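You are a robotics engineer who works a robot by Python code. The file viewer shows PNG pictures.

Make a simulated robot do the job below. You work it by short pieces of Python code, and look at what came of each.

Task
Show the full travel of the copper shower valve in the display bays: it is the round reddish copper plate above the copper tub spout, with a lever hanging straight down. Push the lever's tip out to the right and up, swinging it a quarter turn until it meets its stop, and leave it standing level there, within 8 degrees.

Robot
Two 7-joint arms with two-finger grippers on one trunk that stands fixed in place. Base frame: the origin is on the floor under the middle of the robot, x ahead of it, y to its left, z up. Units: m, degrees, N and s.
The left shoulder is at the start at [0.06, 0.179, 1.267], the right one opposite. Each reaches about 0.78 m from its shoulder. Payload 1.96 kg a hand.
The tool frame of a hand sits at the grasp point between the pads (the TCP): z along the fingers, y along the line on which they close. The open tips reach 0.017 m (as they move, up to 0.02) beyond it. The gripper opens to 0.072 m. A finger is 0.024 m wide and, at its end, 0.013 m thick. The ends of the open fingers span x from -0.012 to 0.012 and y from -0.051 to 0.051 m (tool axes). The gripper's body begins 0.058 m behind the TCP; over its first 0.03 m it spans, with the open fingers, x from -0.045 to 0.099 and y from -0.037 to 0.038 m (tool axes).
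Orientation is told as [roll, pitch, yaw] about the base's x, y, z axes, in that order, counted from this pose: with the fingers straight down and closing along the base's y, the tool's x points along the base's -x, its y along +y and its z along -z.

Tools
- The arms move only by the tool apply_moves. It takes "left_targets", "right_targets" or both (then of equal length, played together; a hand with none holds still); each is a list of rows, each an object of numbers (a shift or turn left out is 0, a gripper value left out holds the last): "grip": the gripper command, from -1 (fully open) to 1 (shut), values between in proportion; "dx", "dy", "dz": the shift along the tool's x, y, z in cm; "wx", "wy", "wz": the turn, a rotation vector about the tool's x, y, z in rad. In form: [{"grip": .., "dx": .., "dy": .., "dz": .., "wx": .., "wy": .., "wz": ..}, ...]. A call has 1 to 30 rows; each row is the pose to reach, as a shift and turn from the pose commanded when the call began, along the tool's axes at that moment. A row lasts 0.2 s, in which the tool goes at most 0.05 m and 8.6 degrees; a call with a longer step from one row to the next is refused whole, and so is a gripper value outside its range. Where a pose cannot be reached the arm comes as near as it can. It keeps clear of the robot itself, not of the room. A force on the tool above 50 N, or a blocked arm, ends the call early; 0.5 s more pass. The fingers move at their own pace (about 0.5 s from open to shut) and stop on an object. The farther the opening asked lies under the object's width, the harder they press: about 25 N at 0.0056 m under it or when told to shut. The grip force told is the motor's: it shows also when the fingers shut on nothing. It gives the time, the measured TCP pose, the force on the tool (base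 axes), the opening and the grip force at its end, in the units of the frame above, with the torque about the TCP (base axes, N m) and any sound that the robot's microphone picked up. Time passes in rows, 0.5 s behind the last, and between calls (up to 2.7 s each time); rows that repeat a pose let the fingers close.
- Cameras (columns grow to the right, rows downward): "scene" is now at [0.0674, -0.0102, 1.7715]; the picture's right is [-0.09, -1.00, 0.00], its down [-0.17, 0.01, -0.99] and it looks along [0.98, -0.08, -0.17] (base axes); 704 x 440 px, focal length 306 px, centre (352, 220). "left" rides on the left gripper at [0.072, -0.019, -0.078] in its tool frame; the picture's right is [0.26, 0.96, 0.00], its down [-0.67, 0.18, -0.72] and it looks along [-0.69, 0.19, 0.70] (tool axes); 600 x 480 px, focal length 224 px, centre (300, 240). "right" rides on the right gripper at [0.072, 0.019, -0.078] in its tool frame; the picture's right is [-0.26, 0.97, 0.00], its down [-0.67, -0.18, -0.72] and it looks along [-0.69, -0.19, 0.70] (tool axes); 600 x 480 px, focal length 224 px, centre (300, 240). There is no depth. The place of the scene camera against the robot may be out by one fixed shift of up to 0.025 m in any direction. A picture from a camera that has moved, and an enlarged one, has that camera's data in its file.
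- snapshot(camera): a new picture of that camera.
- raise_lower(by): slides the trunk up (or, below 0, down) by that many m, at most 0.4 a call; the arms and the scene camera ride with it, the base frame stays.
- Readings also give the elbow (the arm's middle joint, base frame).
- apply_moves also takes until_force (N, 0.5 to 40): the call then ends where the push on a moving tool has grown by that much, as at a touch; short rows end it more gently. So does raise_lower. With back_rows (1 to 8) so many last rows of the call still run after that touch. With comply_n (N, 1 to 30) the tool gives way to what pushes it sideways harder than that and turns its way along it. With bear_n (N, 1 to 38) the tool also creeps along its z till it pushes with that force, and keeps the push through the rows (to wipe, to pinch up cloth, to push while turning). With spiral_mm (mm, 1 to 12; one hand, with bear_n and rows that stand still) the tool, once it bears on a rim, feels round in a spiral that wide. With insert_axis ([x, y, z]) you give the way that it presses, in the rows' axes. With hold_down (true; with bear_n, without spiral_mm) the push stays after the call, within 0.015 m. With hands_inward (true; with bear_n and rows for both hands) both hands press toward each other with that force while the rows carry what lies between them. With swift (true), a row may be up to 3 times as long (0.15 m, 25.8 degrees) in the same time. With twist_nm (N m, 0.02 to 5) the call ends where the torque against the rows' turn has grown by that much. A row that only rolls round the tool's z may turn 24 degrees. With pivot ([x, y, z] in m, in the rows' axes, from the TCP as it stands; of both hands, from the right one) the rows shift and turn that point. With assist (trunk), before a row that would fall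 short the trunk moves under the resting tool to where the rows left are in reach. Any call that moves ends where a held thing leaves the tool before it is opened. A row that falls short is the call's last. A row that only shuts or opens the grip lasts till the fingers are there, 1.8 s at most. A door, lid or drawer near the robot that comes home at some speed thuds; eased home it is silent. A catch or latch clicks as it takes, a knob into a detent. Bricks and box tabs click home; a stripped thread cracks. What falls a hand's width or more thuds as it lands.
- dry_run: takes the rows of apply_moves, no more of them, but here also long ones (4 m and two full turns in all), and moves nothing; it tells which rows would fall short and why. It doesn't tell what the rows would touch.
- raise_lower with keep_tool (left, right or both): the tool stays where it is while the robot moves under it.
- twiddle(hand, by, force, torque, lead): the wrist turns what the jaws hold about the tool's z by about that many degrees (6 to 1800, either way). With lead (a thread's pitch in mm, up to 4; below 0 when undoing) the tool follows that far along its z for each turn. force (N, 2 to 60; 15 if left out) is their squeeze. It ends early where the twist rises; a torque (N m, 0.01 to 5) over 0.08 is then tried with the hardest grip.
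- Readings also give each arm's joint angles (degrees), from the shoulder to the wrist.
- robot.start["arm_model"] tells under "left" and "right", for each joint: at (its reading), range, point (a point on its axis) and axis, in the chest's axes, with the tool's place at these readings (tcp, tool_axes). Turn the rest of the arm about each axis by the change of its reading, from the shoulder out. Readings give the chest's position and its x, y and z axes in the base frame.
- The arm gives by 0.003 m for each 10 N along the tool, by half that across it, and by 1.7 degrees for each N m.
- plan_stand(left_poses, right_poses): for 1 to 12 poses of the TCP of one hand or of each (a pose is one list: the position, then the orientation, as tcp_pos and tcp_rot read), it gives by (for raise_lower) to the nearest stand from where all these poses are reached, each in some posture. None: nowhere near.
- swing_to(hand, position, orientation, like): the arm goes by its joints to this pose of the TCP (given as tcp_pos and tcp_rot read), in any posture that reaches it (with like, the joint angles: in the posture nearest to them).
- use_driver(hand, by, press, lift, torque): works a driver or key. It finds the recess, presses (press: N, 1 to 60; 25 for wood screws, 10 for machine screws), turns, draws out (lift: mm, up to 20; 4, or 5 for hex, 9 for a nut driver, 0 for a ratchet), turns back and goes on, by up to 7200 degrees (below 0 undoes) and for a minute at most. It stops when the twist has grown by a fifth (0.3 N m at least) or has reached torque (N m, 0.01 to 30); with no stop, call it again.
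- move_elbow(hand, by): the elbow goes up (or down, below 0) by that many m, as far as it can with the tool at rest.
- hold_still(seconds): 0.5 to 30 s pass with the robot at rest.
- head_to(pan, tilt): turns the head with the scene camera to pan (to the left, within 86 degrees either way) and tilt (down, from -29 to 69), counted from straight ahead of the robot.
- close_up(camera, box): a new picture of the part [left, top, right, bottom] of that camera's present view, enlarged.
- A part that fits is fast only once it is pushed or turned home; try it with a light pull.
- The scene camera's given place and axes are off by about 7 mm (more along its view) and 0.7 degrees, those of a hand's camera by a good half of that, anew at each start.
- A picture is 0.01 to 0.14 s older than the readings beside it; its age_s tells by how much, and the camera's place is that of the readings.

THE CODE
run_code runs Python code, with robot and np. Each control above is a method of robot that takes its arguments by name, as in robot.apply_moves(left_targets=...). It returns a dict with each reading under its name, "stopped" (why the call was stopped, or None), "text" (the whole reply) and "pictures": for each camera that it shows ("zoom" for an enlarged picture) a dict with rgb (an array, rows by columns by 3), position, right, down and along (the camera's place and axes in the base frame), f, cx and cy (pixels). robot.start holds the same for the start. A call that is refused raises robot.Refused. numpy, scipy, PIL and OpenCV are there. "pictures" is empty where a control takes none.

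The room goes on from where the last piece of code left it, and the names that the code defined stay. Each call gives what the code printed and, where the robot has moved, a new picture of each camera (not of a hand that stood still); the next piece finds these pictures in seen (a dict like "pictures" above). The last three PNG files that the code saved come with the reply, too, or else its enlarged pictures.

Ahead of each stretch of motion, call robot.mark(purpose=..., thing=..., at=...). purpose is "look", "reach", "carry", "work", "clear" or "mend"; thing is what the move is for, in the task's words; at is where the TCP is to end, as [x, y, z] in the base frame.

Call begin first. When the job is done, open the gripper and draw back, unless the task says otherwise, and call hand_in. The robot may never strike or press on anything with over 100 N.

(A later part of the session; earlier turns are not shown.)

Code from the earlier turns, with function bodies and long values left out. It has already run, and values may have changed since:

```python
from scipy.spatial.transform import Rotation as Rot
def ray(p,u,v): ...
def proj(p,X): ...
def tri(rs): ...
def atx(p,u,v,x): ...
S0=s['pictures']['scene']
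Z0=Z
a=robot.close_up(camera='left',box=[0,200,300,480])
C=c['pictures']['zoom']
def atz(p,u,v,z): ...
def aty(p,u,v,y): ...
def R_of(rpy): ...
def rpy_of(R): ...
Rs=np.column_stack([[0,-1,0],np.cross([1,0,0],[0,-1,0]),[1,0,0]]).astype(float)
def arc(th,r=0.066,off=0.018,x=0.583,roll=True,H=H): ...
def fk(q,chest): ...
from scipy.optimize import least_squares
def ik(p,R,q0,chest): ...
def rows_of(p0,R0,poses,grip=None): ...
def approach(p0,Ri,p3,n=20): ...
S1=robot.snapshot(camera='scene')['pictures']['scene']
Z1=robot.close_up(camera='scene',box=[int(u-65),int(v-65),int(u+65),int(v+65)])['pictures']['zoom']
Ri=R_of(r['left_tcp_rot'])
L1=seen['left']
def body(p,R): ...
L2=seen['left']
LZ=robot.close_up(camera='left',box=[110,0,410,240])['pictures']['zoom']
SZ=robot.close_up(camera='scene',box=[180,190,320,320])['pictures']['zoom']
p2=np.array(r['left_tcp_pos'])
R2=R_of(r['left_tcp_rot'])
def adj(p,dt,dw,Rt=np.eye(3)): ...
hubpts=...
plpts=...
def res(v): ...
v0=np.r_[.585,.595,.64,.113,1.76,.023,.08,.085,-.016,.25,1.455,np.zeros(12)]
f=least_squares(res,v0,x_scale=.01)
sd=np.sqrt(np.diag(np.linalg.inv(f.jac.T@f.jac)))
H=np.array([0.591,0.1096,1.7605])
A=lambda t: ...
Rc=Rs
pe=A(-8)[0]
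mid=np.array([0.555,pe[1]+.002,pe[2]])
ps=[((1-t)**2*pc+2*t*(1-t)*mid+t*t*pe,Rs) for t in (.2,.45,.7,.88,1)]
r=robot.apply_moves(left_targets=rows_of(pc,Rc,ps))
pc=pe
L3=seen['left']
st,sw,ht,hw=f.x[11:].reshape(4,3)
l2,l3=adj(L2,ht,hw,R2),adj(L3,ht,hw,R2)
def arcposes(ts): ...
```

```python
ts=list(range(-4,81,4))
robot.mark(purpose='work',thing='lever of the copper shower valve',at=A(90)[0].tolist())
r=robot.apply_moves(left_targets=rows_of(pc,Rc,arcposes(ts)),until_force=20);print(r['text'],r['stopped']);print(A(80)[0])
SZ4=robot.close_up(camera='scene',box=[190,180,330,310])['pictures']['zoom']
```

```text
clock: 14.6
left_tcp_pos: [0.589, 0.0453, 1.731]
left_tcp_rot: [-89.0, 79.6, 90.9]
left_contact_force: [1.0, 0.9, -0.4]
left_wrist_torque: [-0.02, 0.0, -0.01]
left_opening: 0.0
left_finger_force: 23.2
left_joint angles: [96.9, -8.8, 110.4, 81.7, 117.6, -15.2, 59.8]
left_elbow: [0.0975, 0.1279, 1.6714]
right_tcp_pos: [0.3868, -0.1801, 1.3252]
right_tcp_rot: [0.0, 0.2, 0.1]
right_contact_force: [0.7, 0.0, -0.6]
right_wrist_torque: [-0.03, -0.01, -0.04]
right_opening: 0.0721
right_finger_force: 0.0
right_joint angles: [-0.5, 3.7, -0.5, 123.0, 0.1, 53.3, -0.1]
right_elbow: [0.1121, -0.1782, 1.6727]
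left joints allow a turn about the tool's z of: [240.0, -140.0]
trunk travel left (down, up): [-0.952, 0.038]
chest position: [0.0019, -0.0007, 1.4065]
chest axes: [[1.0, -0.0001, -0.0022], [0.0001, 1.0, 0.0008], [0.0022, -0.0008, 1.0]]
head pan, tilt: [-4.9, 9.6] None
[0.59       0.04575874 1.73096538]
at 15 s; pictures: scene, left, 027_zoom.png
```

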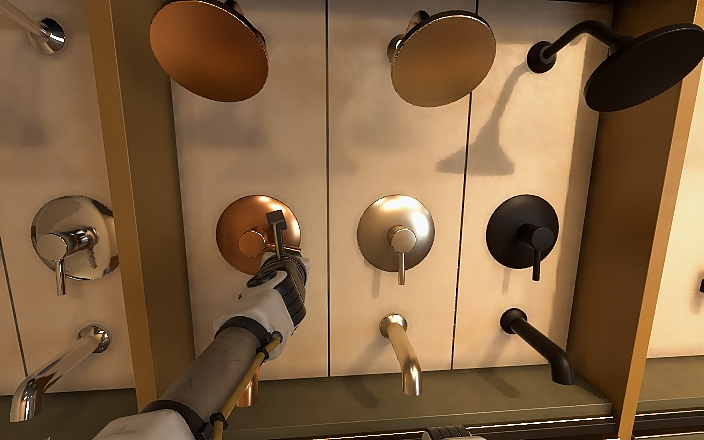

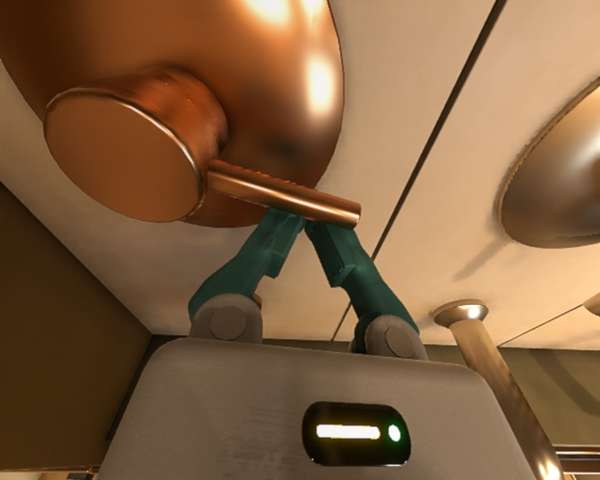

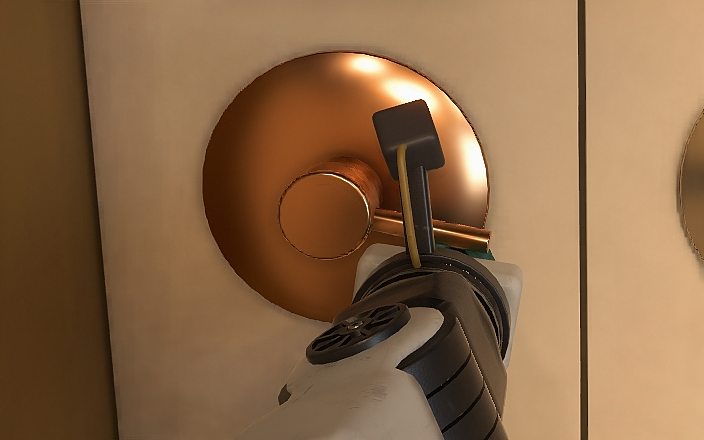

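```python
pc,Rc=A(80)
robot.mark(purpose='work',thing='lever of the copper shower valve',at=A(92)[0].tolist())
r=robot.apply_moves(left_targets=rows_of(pc,Rc,arcposes(np.arange(82,99,1.5))),until_force=6);print(r['text'],r['stopped'])
SZ5=robot.close_up(camera='scene',box=[190,180,330,310])['pictures']['zoom']
```

```text
clock: 17.0
left_tcp_pos: [0.588, 0.0417, 1.7451]
left_tcp_rot: [91.8, 86.9, -88.2]
left_contact_force: [0.6, 0.8, -2.1]
left_wrist_torque: [0.01, 0.0, -0.01]
left_opening: 0.0
left_finger_force: 22.3
left_joint angles: [100.1, -10.4, 112.8, 78.0, 126.8, -16.3, 65.1]
left_elbow: [0.1022, 0.1223, 1.6696]
right_tcp_pos: [0.3858, -0.1785, 1.3246]
right_tcp_rot: [-0.1, 0.1, 0.1]
right_contact_force: [-0.1, 0.5, -0.4]
right_wrist_torque: [-0.02, 0.01, 0.03]
right_opening: 0.0721
right_finger_force: 0.0
right_joint angles: [-0.5, 3.6, -0.5, 123.1, 0.1, 53.3, 0.0]
right_elbow: [0.1104, -0.1773, 1.6724]
left joints allow a turn about the tool's z of: [240.0, -130.0]
trunk travel left (down, up): [-0.952, 0.038]
chest position: [0.0029, -0.0014, 1.4068]
chest axes: [[1.0, 0.0, -0.002], [0.0, 1.0, 0.0003], [0.002, -0.0003, 1.0]]
head pan, tilt: [-4.9, 9.6]
stopped in row 10 (left hand): the force on the tool changed by as much as was asked; the commanded pose now lies on the row's line, as far along as the tool got stopped in row 10 (left hand): the force on the tool changed by as much as was asked; the commanded pose now lies on the row's line, as far along as the tool got
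at 17 s; pictures: scene, left, 030_zoom.png
```

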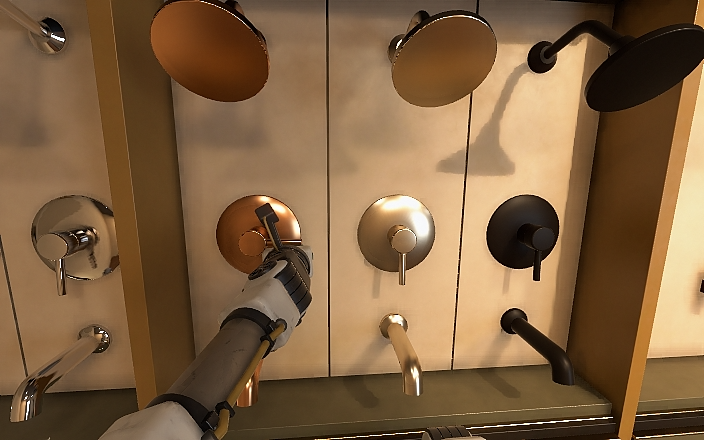

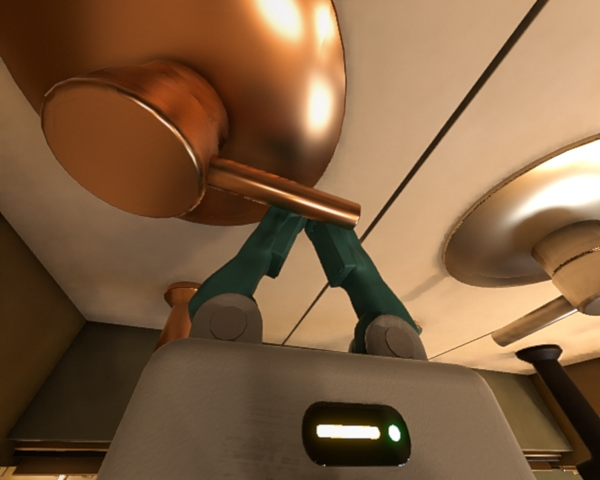

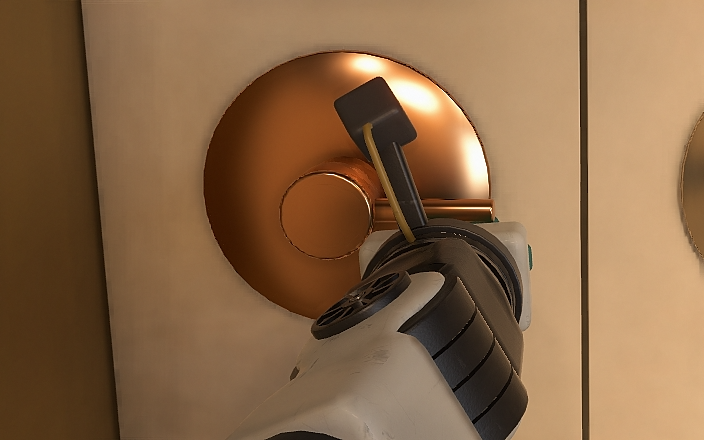

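```python
pc=np.array(r['left_tcp_pos']);Rc=R_of(r['left_tcp_rot'])
pe=np.array([0.47,0.07,1.70]);c1=pc+[-.005,0,-.018];c2=pc+[-.06,0,-.03]
ps=[((1-t)**3*pc+3*t*(1-t)**2*c1+3*t*t*(1-t)*c2+t**3*pe,Rc) for t in (.15,.32,.48,.63,.77,.89,.97,1)]
rows=rows_of(pc,Rc,ps)
for (p,_),row in zip(ps,rows):
    if p[0]<0.545: row['grip']=-1
d=robot.dry_run(left_targets=rows)['text'];print(d)
if 'every row' in d:
    robot.mark(purpose='clear',thing='lever of the copper shower valve',at=pe.tolist())
    r=robot.apply_moves(left_targets=rows);print(r['text'])
    SZ6=robot.close_up(camera='scene',box=[190,180,330,310])['pictures']['zoom']
```

```text
every row is in reach
clock: 19.7
left_tcp_pos: [0.4694, 0.0692, 1.7002]
left_tcp_rot: [92.1, 86.2, -87.9]
left_contact_force: [-0.5, -0.3, -0.5]
left_wrist_torque: [0.01, 0.0, -0.03]
left_opening: 0.0716
left_finger_force: 0.1
left_joint angles: [89.8, 34.4, 139.1, 112.5, 71.4, -52.8, 88.4]
left_elbow: [0.0846, 0.3079, 1.6437]
right_tcp_pos: [0.3856, -0.178, 1.3247]
right_tcp_rot: [-0.1, 0.1, 0.1]
right_contact_force: [0.1, 0.4, 0.7]
right_wrist_torque: [-0.02, 0.01, -0.02]
right_opening: 0.0721
right_finger_force: 0.1
right_joint angles: [-0.5, 3.8, -0.5, 122.8, 0.1, 53.4, 0.0]
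right_elbow: [0.1111, -0.1757, 1.6746]
left joints allow a turn about the tool's z of: [260.0, -120.0]
trunk travel left (down, up): [-0.952, 0.038]
chest position: [0.0026, 0.0, 1.4066]
chest axes: [[1.0, 0.0, -0.001], [0.0, 1.0, -0.0001], [0.001, 0.0001, 1.0]]
head pan, tilt: [-4.9, 9.6]
at 20 s; pictures: scene, left, 034_zoom.png
```

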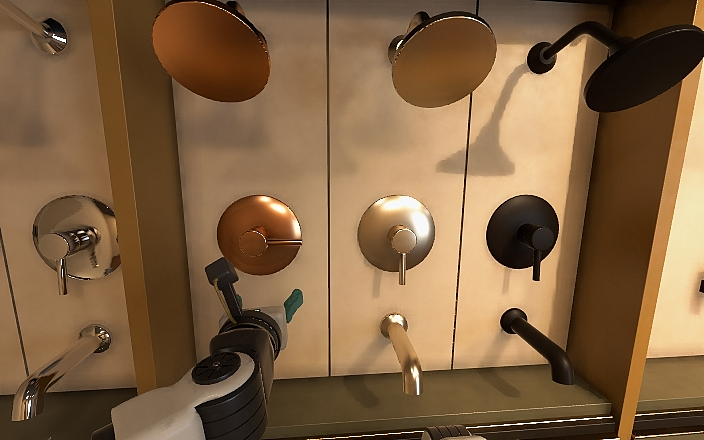

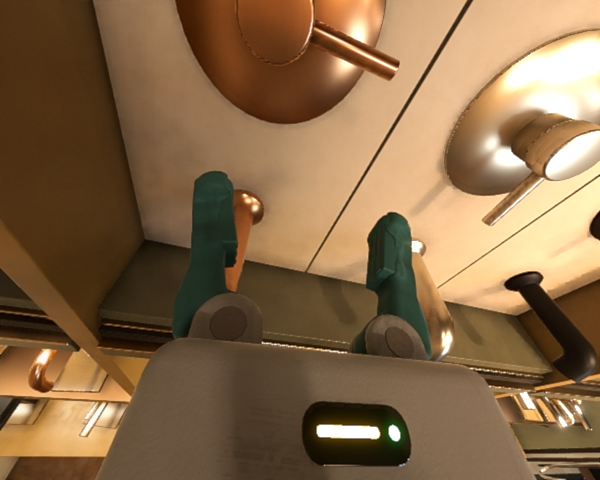

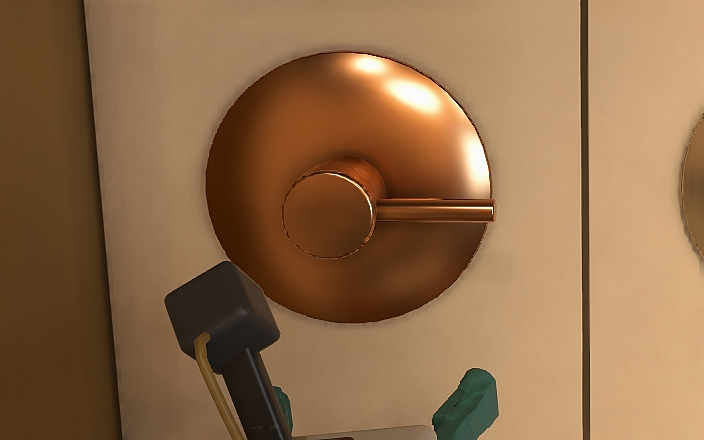

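```python
for p,u1,u2 in((SZ6,(378,209.5),(494,210.5)),(seen['left'],(315,32),(395,69))):
    d=atx(p,*u2,.59)-atx(p,*u1,.59);print(np.degrees(np.arctan2(d[2],-d[1])))
```

```text
-1.709871581434943
0.5842459785923274
at 20 s; pictures: none, as the robot has not moved
```

Request:
hand_in()

```text
Handed in.
```

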